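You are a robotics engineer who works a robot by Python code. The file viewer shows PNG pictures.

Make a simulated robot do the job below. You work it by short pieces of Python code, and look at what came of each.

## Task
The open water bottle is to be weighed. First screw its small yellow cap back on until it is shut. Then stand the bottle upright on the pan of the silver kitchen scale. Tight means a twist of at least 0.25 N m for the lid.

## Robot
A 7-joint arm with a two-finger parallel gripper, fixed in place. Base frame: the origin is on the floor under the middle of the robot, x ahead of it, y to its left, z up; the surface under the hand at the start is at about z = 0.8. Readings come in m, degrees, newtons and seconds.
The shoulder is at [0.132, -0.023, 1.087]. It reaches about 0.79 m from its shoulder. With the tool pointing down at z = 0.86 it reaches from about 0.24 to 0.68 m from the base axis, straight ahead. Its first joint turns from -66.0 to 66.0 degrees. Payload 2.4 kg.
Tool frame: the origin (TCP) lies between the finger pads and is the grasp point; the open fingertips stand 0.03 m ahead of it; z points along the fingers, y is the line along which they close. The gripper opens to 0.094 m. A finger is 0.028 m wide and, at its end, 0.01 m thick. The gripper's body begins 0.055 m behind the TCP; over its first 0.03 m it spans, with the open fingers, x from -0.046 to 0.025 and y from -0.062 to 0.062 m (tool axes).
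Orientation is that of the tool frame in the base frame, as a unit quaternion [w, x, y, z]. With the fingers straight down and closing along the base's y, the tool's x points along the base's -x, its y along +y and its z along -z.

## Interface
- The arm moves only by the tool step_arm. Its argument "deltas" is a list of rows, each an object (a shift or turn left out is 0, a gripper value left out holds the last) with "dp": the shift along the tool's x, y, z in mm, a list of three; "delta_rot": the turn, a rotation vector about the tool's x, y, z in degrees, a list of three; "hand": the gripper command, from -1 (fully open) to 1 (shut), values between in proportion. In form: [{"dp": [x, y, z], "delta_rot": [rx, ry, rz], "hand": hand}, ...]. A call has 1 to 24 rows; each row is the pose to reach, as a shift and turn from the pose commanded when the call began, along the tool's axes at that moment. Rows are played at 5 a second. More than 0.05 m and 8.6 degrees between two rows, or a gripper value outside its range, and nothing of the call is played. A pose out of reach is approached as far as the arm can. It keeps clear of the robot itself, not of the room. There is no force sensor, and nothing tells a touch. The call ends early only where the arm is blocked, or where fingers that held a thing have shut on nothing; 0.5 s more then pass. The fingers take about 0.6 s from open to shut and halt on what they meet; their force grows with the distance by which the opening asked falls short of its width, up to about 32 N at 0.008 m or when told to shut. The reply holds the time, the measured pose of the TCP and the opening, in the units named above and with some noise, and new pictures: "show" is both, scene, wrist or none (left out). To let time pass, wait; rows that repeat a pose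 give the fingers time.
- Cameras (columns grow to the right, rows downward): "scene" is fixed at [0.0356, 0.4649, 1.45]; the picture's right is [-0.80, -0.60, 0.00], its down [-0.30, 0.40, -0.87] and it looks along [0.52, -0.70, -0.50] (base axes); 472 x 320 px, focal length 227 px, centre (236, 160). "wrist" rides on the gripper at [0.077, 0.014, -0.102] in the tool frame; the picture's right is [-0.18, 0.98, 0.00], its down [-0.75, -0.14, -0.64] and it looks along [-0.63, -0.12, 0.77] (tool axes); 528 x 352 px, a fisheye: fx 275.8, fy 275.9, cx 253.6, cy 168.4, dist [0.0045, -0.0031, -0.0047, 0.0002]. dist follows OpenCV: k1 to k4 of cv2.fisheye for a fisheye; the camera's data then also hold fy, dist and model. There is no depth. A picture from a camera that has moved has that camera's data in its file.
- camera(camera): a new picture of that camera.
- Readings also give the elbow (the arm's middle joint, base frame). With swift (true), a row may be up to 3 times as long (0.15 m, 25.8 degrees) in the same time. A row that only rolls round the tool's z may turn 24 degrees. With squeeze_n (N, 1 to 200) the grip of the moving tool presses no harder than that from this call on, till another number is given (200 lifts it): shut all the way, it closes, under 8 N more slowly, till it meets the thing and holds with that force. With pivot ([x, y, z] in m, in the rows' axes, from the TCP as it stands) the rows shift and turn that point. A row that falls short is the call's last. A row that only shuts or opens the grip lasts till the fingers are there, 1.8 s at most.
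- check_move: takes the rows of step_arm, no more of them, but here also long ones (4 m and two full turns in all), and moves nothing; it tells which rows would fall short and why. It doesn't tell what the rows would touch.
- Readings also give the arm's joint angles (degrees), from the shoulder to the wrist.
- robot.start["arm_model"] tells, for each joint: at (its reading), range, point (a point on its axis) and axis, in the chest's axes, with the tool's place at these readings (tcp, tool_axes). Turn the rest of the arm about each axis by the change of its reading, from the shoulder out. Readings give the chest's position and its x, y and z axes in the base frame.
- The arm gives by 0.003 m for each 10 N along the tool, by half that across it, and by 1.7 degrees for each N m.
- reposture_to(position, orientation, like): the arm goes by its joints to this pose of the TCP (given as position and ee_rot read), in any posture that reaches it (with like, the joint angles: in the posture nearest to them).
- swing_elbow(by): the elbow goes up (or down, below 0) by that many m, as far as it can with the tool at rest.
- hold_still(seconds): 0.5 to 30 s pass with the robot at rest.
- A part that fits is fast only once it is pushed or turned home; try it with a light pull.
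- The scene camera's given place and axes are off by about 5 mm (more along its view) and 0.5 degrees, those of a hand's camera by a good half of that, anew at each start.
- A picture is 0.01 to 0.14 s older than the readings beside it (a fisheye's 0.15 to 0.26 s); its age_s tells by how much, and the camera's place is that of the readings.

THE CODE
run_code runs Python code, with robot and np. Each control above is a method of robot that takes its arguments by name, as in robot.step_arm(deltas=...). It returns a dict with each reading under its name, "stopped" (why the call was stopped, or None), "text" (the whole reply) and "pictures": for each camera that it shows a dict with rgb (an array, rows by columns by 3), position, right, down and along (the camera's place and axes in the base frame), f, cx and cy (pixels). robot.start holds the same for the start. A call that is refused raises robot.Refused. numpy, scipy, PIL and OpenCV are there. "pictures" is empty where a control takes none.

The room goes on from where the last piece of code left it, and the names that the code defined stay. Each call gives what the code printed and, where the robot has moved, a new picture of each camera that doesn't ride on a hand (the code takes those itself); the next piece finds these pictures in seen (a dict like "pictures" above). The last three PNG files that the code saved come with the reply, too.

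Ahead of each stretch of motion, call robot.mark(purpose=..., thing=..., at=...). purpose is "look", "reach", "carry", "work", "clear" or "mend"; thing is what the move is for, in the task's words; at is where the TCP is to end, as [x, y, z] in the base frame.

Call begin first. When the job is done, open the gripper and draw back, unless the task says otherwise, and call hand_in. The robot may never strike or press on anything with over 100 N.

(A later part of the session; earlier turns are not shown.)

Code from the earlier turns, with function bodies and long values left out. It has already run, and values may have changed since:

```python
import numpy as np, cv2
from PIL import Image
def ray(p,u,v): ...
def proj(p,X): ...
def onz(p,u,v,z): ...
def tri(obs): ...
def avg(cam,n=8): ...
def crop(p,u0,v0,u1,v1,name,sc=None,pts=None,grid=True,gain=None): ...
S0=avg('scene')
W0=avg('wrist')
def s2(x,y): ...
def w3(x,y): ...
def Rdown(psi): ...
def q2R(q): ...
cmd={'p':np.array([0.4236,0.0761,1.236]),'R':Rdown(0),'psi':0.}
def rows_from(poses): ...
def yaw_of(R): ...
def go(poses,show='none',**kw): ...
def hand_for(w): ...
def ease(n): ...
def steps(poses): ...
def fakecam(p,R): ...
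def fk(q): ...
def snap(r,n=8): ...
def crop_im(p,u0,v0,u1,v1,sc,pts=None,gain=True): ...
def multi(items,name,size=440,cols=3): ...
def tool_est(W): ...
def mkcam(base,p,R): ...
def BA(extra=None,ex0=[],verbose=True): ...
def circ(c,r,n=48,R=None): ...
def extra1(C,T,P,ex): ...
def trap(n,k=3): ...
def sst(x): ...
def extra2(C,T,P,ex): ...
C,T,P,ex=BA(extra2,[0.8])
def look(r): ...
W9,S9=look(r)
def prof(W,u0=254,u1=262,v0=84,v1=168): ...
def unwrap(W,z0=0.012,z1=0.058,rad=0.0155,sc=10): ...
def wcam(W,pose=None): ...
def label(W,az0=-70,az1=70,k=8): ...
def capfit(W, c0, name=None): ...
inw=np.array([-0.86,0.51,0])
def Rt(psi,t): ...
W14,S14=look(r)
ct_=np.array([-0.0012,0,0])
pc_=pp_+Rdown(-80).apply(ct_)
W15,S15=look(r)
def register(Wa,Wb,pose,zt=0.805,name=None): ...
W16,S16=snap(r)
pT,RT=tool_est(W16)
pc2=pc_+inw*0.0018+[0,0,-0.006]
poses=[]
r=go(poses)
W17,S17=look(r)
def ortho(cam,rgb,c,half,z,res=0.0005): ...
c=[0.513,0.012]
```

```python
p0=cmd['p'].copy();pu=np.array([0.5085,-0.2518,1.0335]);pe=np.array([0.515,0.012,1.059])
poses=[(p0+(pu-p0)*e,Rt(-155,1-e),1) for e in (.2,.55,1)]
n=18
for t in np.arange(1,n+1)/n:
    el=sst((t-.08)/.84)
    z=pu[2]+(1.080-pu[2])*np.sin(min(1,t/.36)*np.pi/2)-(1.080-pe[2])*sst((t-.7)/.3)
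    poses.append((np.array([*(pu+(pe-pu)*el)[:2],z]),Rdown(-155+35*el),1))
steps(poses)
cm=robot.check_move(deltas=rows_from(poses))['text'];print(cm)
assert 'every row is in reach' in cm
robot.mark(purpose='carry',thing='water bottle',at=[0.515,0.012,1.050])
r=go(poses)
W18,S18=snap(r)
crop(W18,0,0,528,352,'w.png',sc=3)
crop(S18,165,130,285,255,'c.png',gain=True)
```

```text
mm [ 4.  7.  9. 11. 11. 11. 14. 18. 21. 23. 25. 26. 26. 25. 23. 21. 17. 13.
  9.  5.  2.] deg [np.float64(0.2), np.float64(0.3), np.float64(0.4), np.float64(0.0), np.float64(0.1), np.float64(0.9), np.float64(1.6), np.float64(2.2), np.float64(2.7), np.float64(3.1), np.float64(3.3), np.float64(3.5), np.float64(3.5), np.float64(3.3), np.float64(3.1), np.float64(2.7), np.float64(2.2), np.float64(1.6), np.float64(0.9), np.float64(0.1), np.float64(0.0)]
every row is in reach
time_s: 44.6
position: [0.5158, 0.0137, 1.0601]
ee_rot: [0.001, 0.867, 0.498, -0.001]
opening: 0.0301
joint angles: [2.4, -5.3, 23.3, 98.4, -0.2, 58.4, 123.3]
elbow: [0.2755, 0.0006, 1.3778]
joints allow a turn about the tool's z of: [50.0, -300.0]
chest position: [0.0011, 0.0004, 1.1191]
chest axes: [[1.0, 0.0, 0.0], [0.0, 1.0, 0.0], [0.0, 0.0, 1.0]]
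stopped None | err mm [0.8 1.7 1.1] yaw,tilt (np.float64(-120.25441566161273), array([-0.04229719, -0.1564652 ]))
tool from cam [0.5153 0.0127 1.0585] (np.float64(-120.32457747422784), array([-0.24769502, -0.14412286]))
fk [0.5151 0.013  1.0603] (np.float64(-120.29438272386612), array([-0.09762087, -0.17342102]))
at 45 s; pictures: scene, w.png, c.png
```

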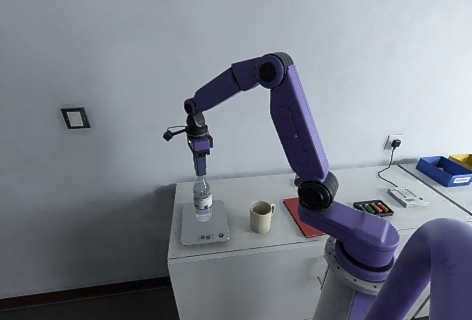

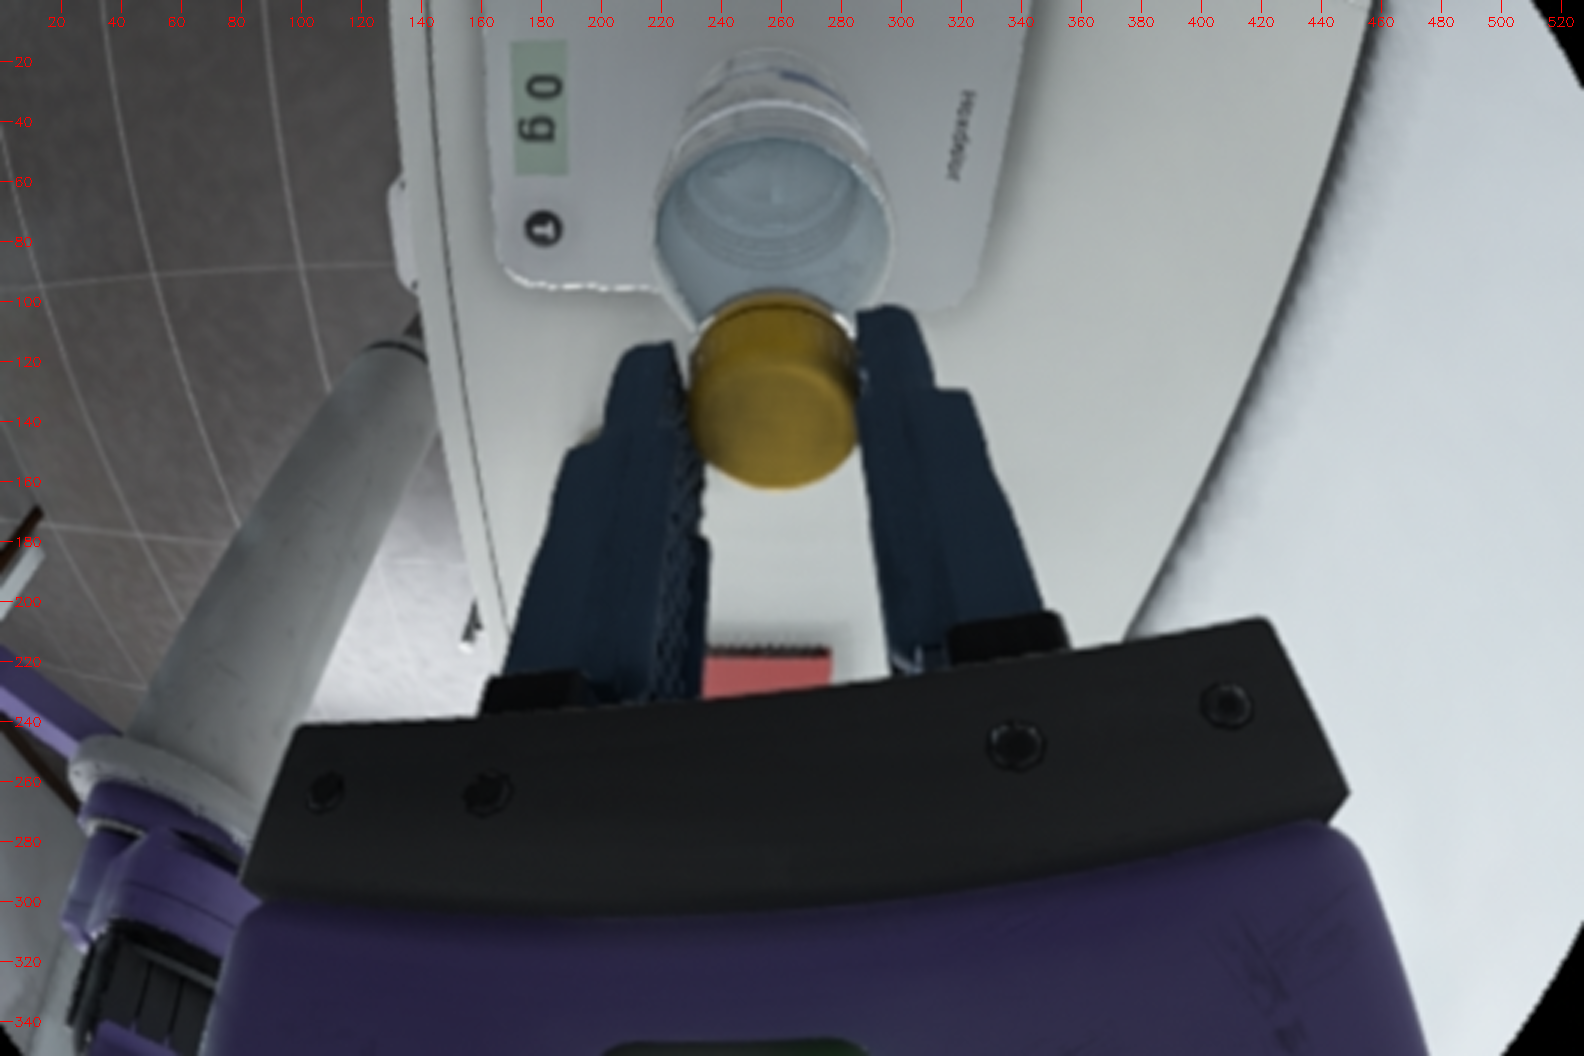

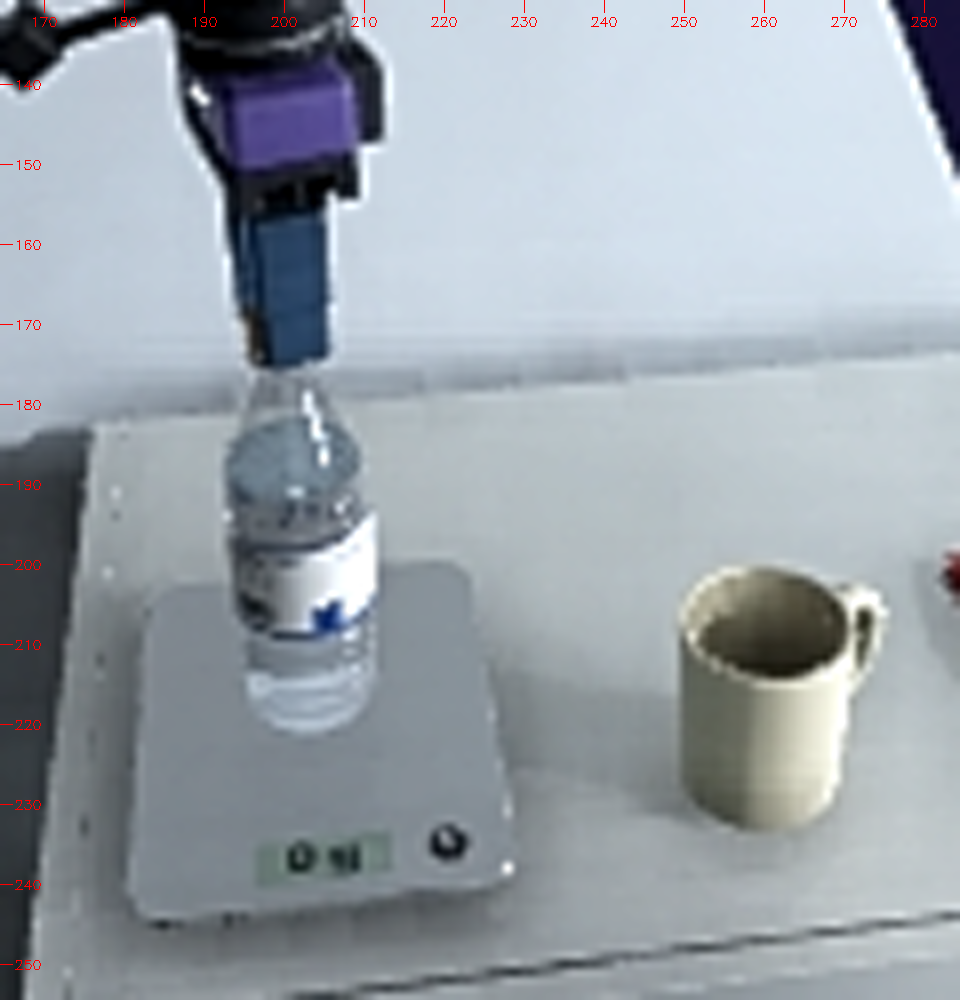

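```python
p0=cmd['p'].copy();pe=np.array([0.515,0.012,1.0488])
poses=[(p0+(pe-p0)*e,Rdown(-120),1) for e in (.2,.5,.75,.92,1)]
r=go(poses)
W19,S19=snap(r)
crop(W19,130,0,370,175,'w.png')
crop(S19,165,130,285,255,'c.png',gain=True)
```

```text
time_s: 45.8
position: [0.516, 0.0128, 1.0521]
ee_rot: [0.0, 0.865, 0.502, -0.003]
opening: 0.0301
joint angles: [2.5, -5.3, 24.4, 98.8, -0.2, 57.1, 122.7]
elbow: [0.278, -0.0015, 1.3745]
joints allow a turn about the tool's z of: [50.0, -300.0]
chest position: [0.001, 0.0004, 1.1191]
chest axes: [[1.0, 0.0, 0.0001], [0.0, 1.0, 0.0], [-0.0001, 0.0, 1.0]]
stopped None | err mm [1.  0.8 3.3] yaw,tilt (np.float64(-119.74235189149904), array([-0.29729434, -0.17253382]))
tool from cam [0.5176 0.0116 1.0503] (np.float64(-119.86442805476293), array([-0.28725553, -0.14467962]))
fk [0.5162 0.0122 1.0513] (np.float64(-119.78988532281498), array([-0.29779466, -0.18065653]))
at 46 s; pictures: scene, w.png, c.png
```

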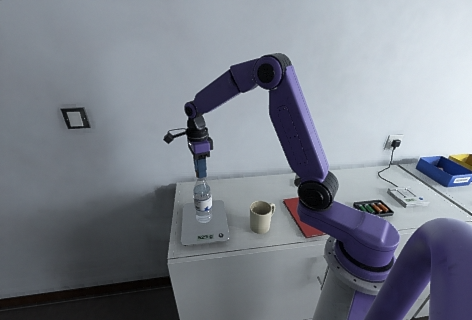

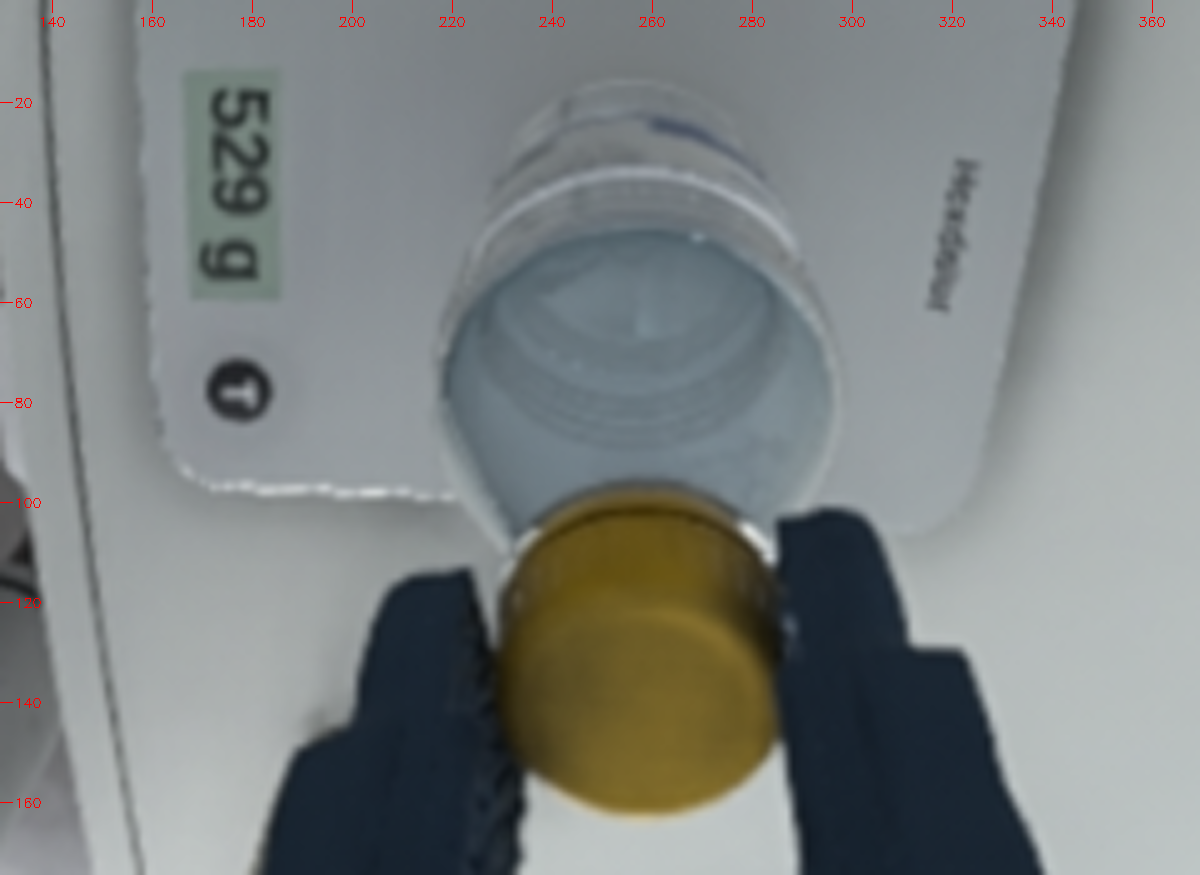

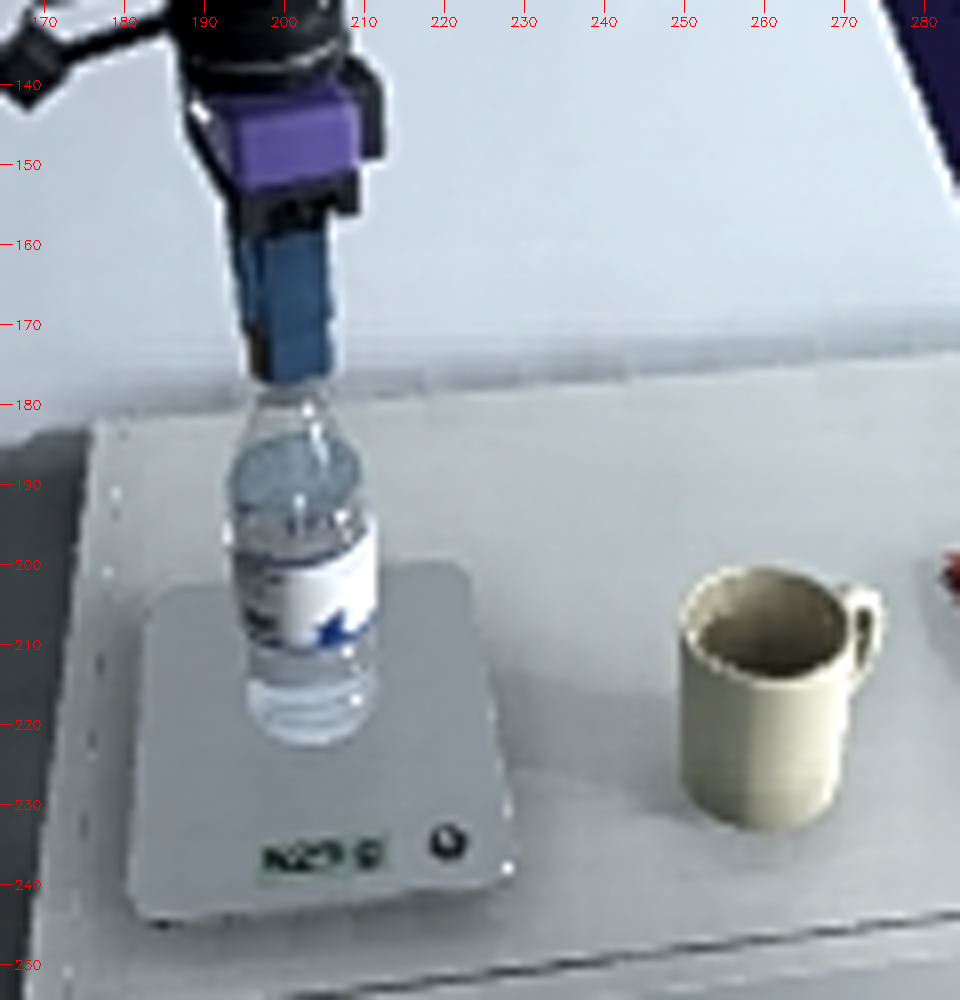

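```python
p0=cmd['p'].copy();pe=np.array([0.495,0.012,1.17])
robot.mark(purpose='clear',thing='water bottle',at=pe.tolist())
poses=[(p0,Rdown(-120),hand_for(0.055))]
for e in ease(8):
    el=sst((e-.3)/.7);poses.append((p0+(pe-p0)*[el,el,e],Rdown(-120),max(-1,hand_for(0.055+0.08*e))))
r=go(poses)
W20,S20=snap(r)
crop(W20,150,0,350,130,'w.png')
crop(S20,165,130,285,255,'c.png',gain=True)
Image.fromarray(np.vstack([crop_im(S0,160,120,472,270,4,gain=False),crop_im(S20,160,120,472,270,4,gain=False)])).save('b.png')
```

```text
time_s: 48.4
position: [0.4948, 0.012, 1.1714]
ee_rot: [0.0, 0.865, 0.501, 0.001]
opening: 0.0941
joint angles: [1.6, -4.2, 13.3, 88.1, 0.0, 78.4, 122.3]
elbow: [0.2263, 0.0011, 1.3987]
joints allow a turn about the tool's z of: [50.0, -300.0]
chest position: [0.0011, 0.0004, 1.1191]
chest axes: [[1.0, 0.0, 0.0], [0.0, 1.0, 0.0], [0.0, 0.0, 1.0]]
stopped None | err mm [-0.2  0.   1.4] yaw,tilt (np.float64(-119.8418985247648), array([0.09919838, 0.05745478]))
tool from cam [0.4974 0.0122 1.1716] (np.float64(-119.73687512981245), array([0.01346528, 0.10454187]))
fk [0.4957 0.0126 1.1721] (np.float64(-119.69781427903827), array([0.19325587, 0.01141532]))
at 48 s; pictures: scene, w.png, c.png, b.png
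```

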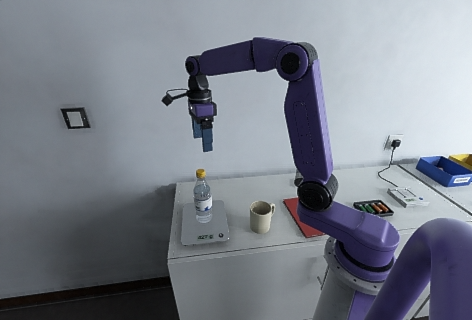

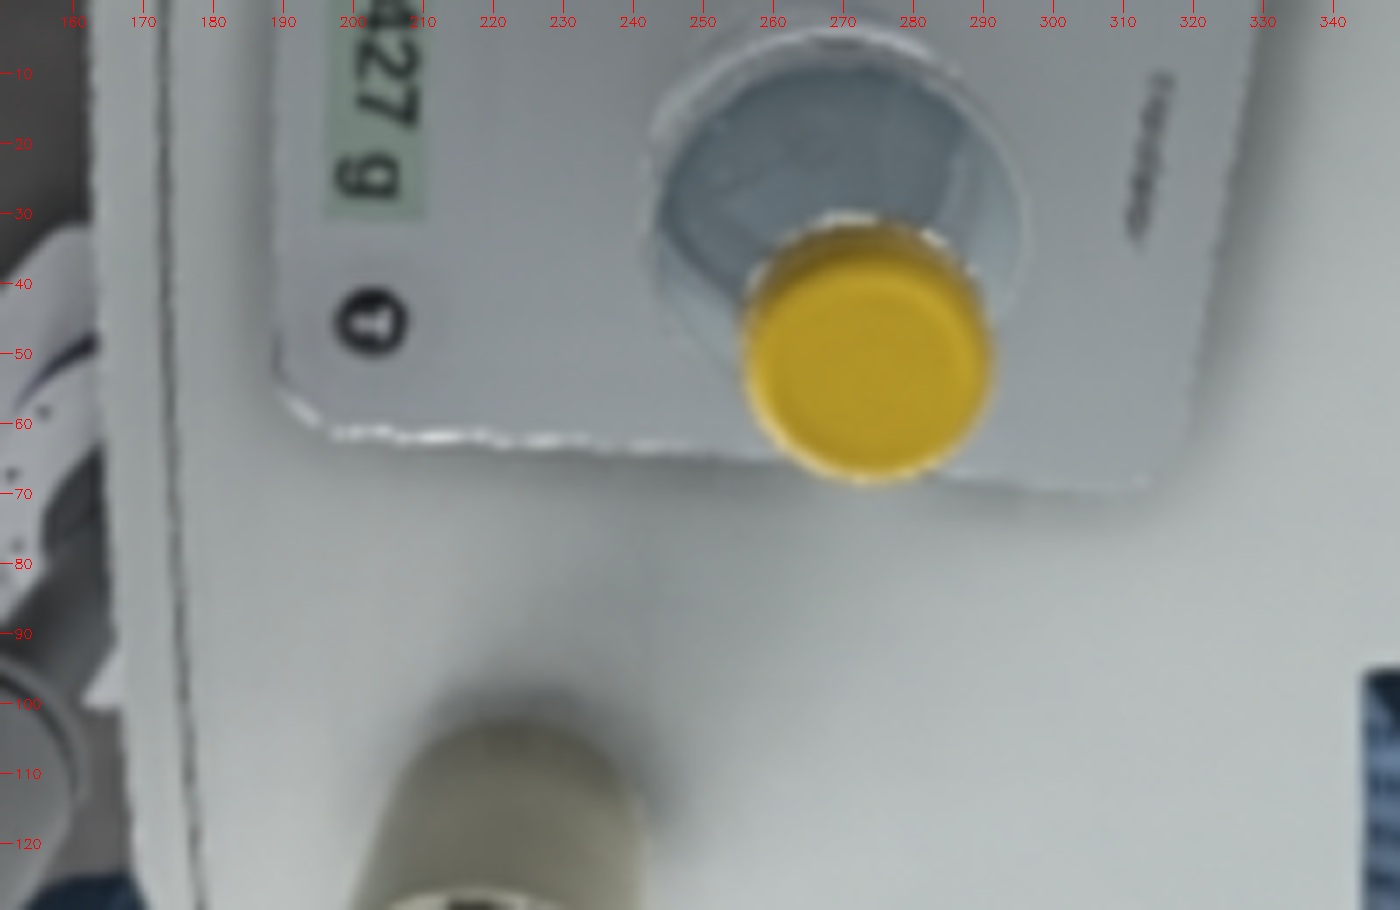

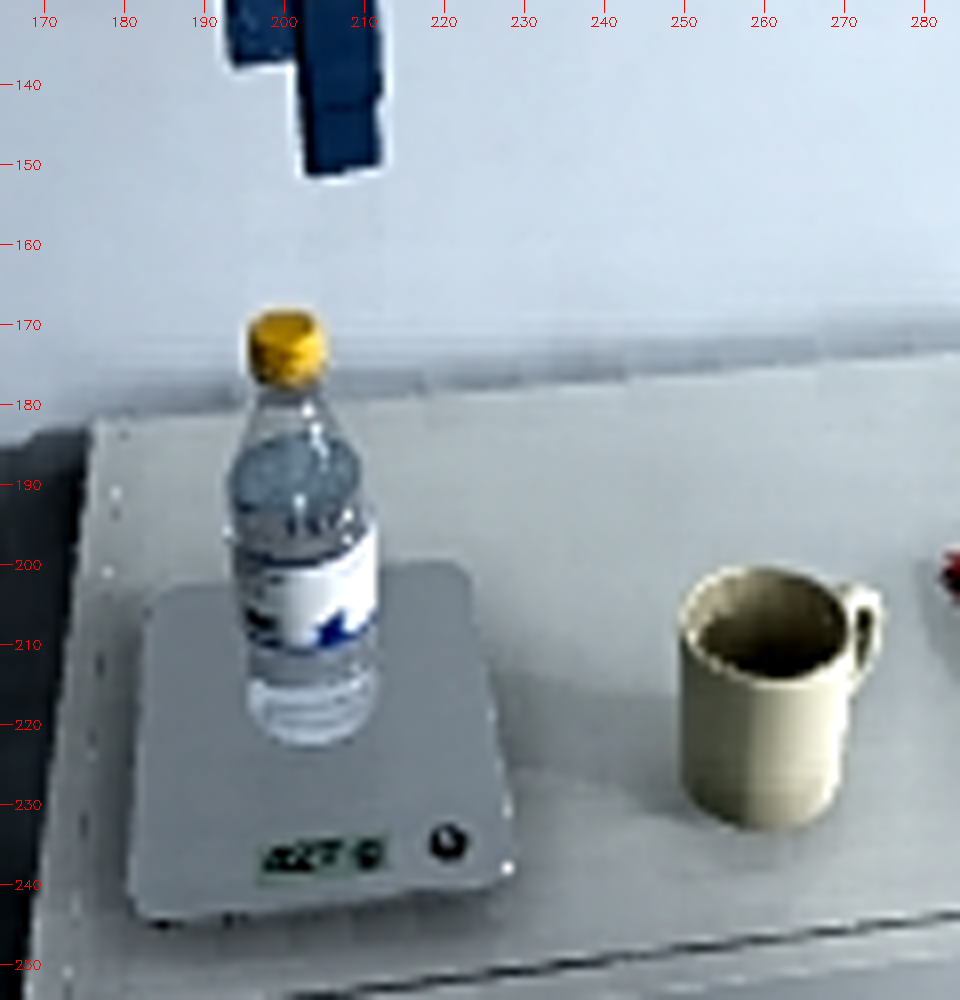

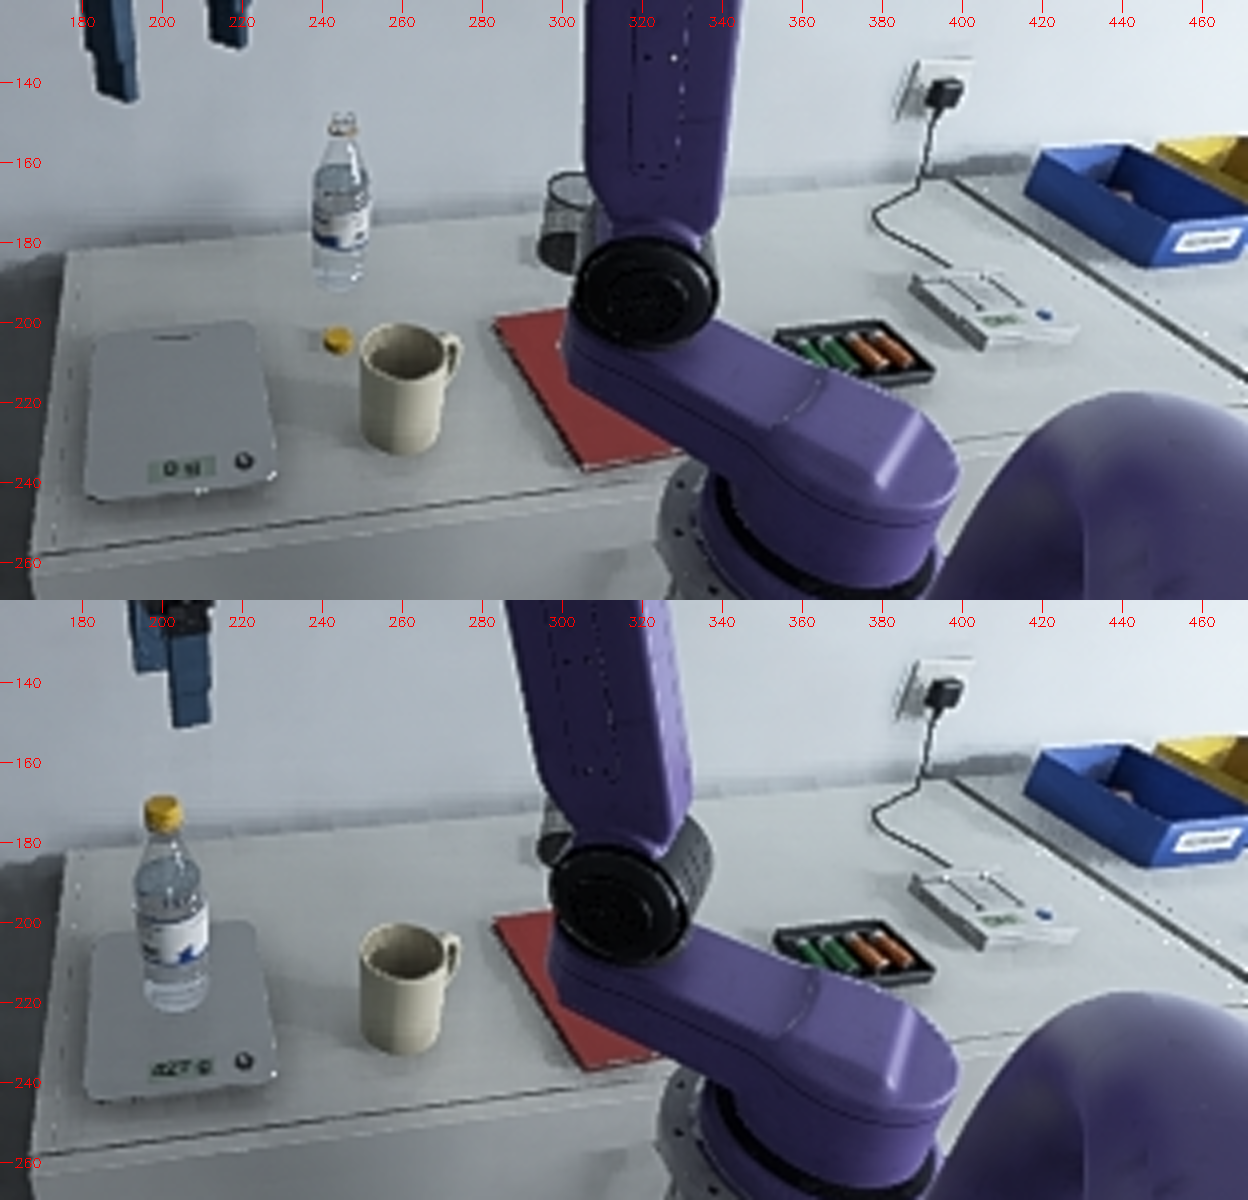

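Request:
hand_in()

```text
Handed in.
```

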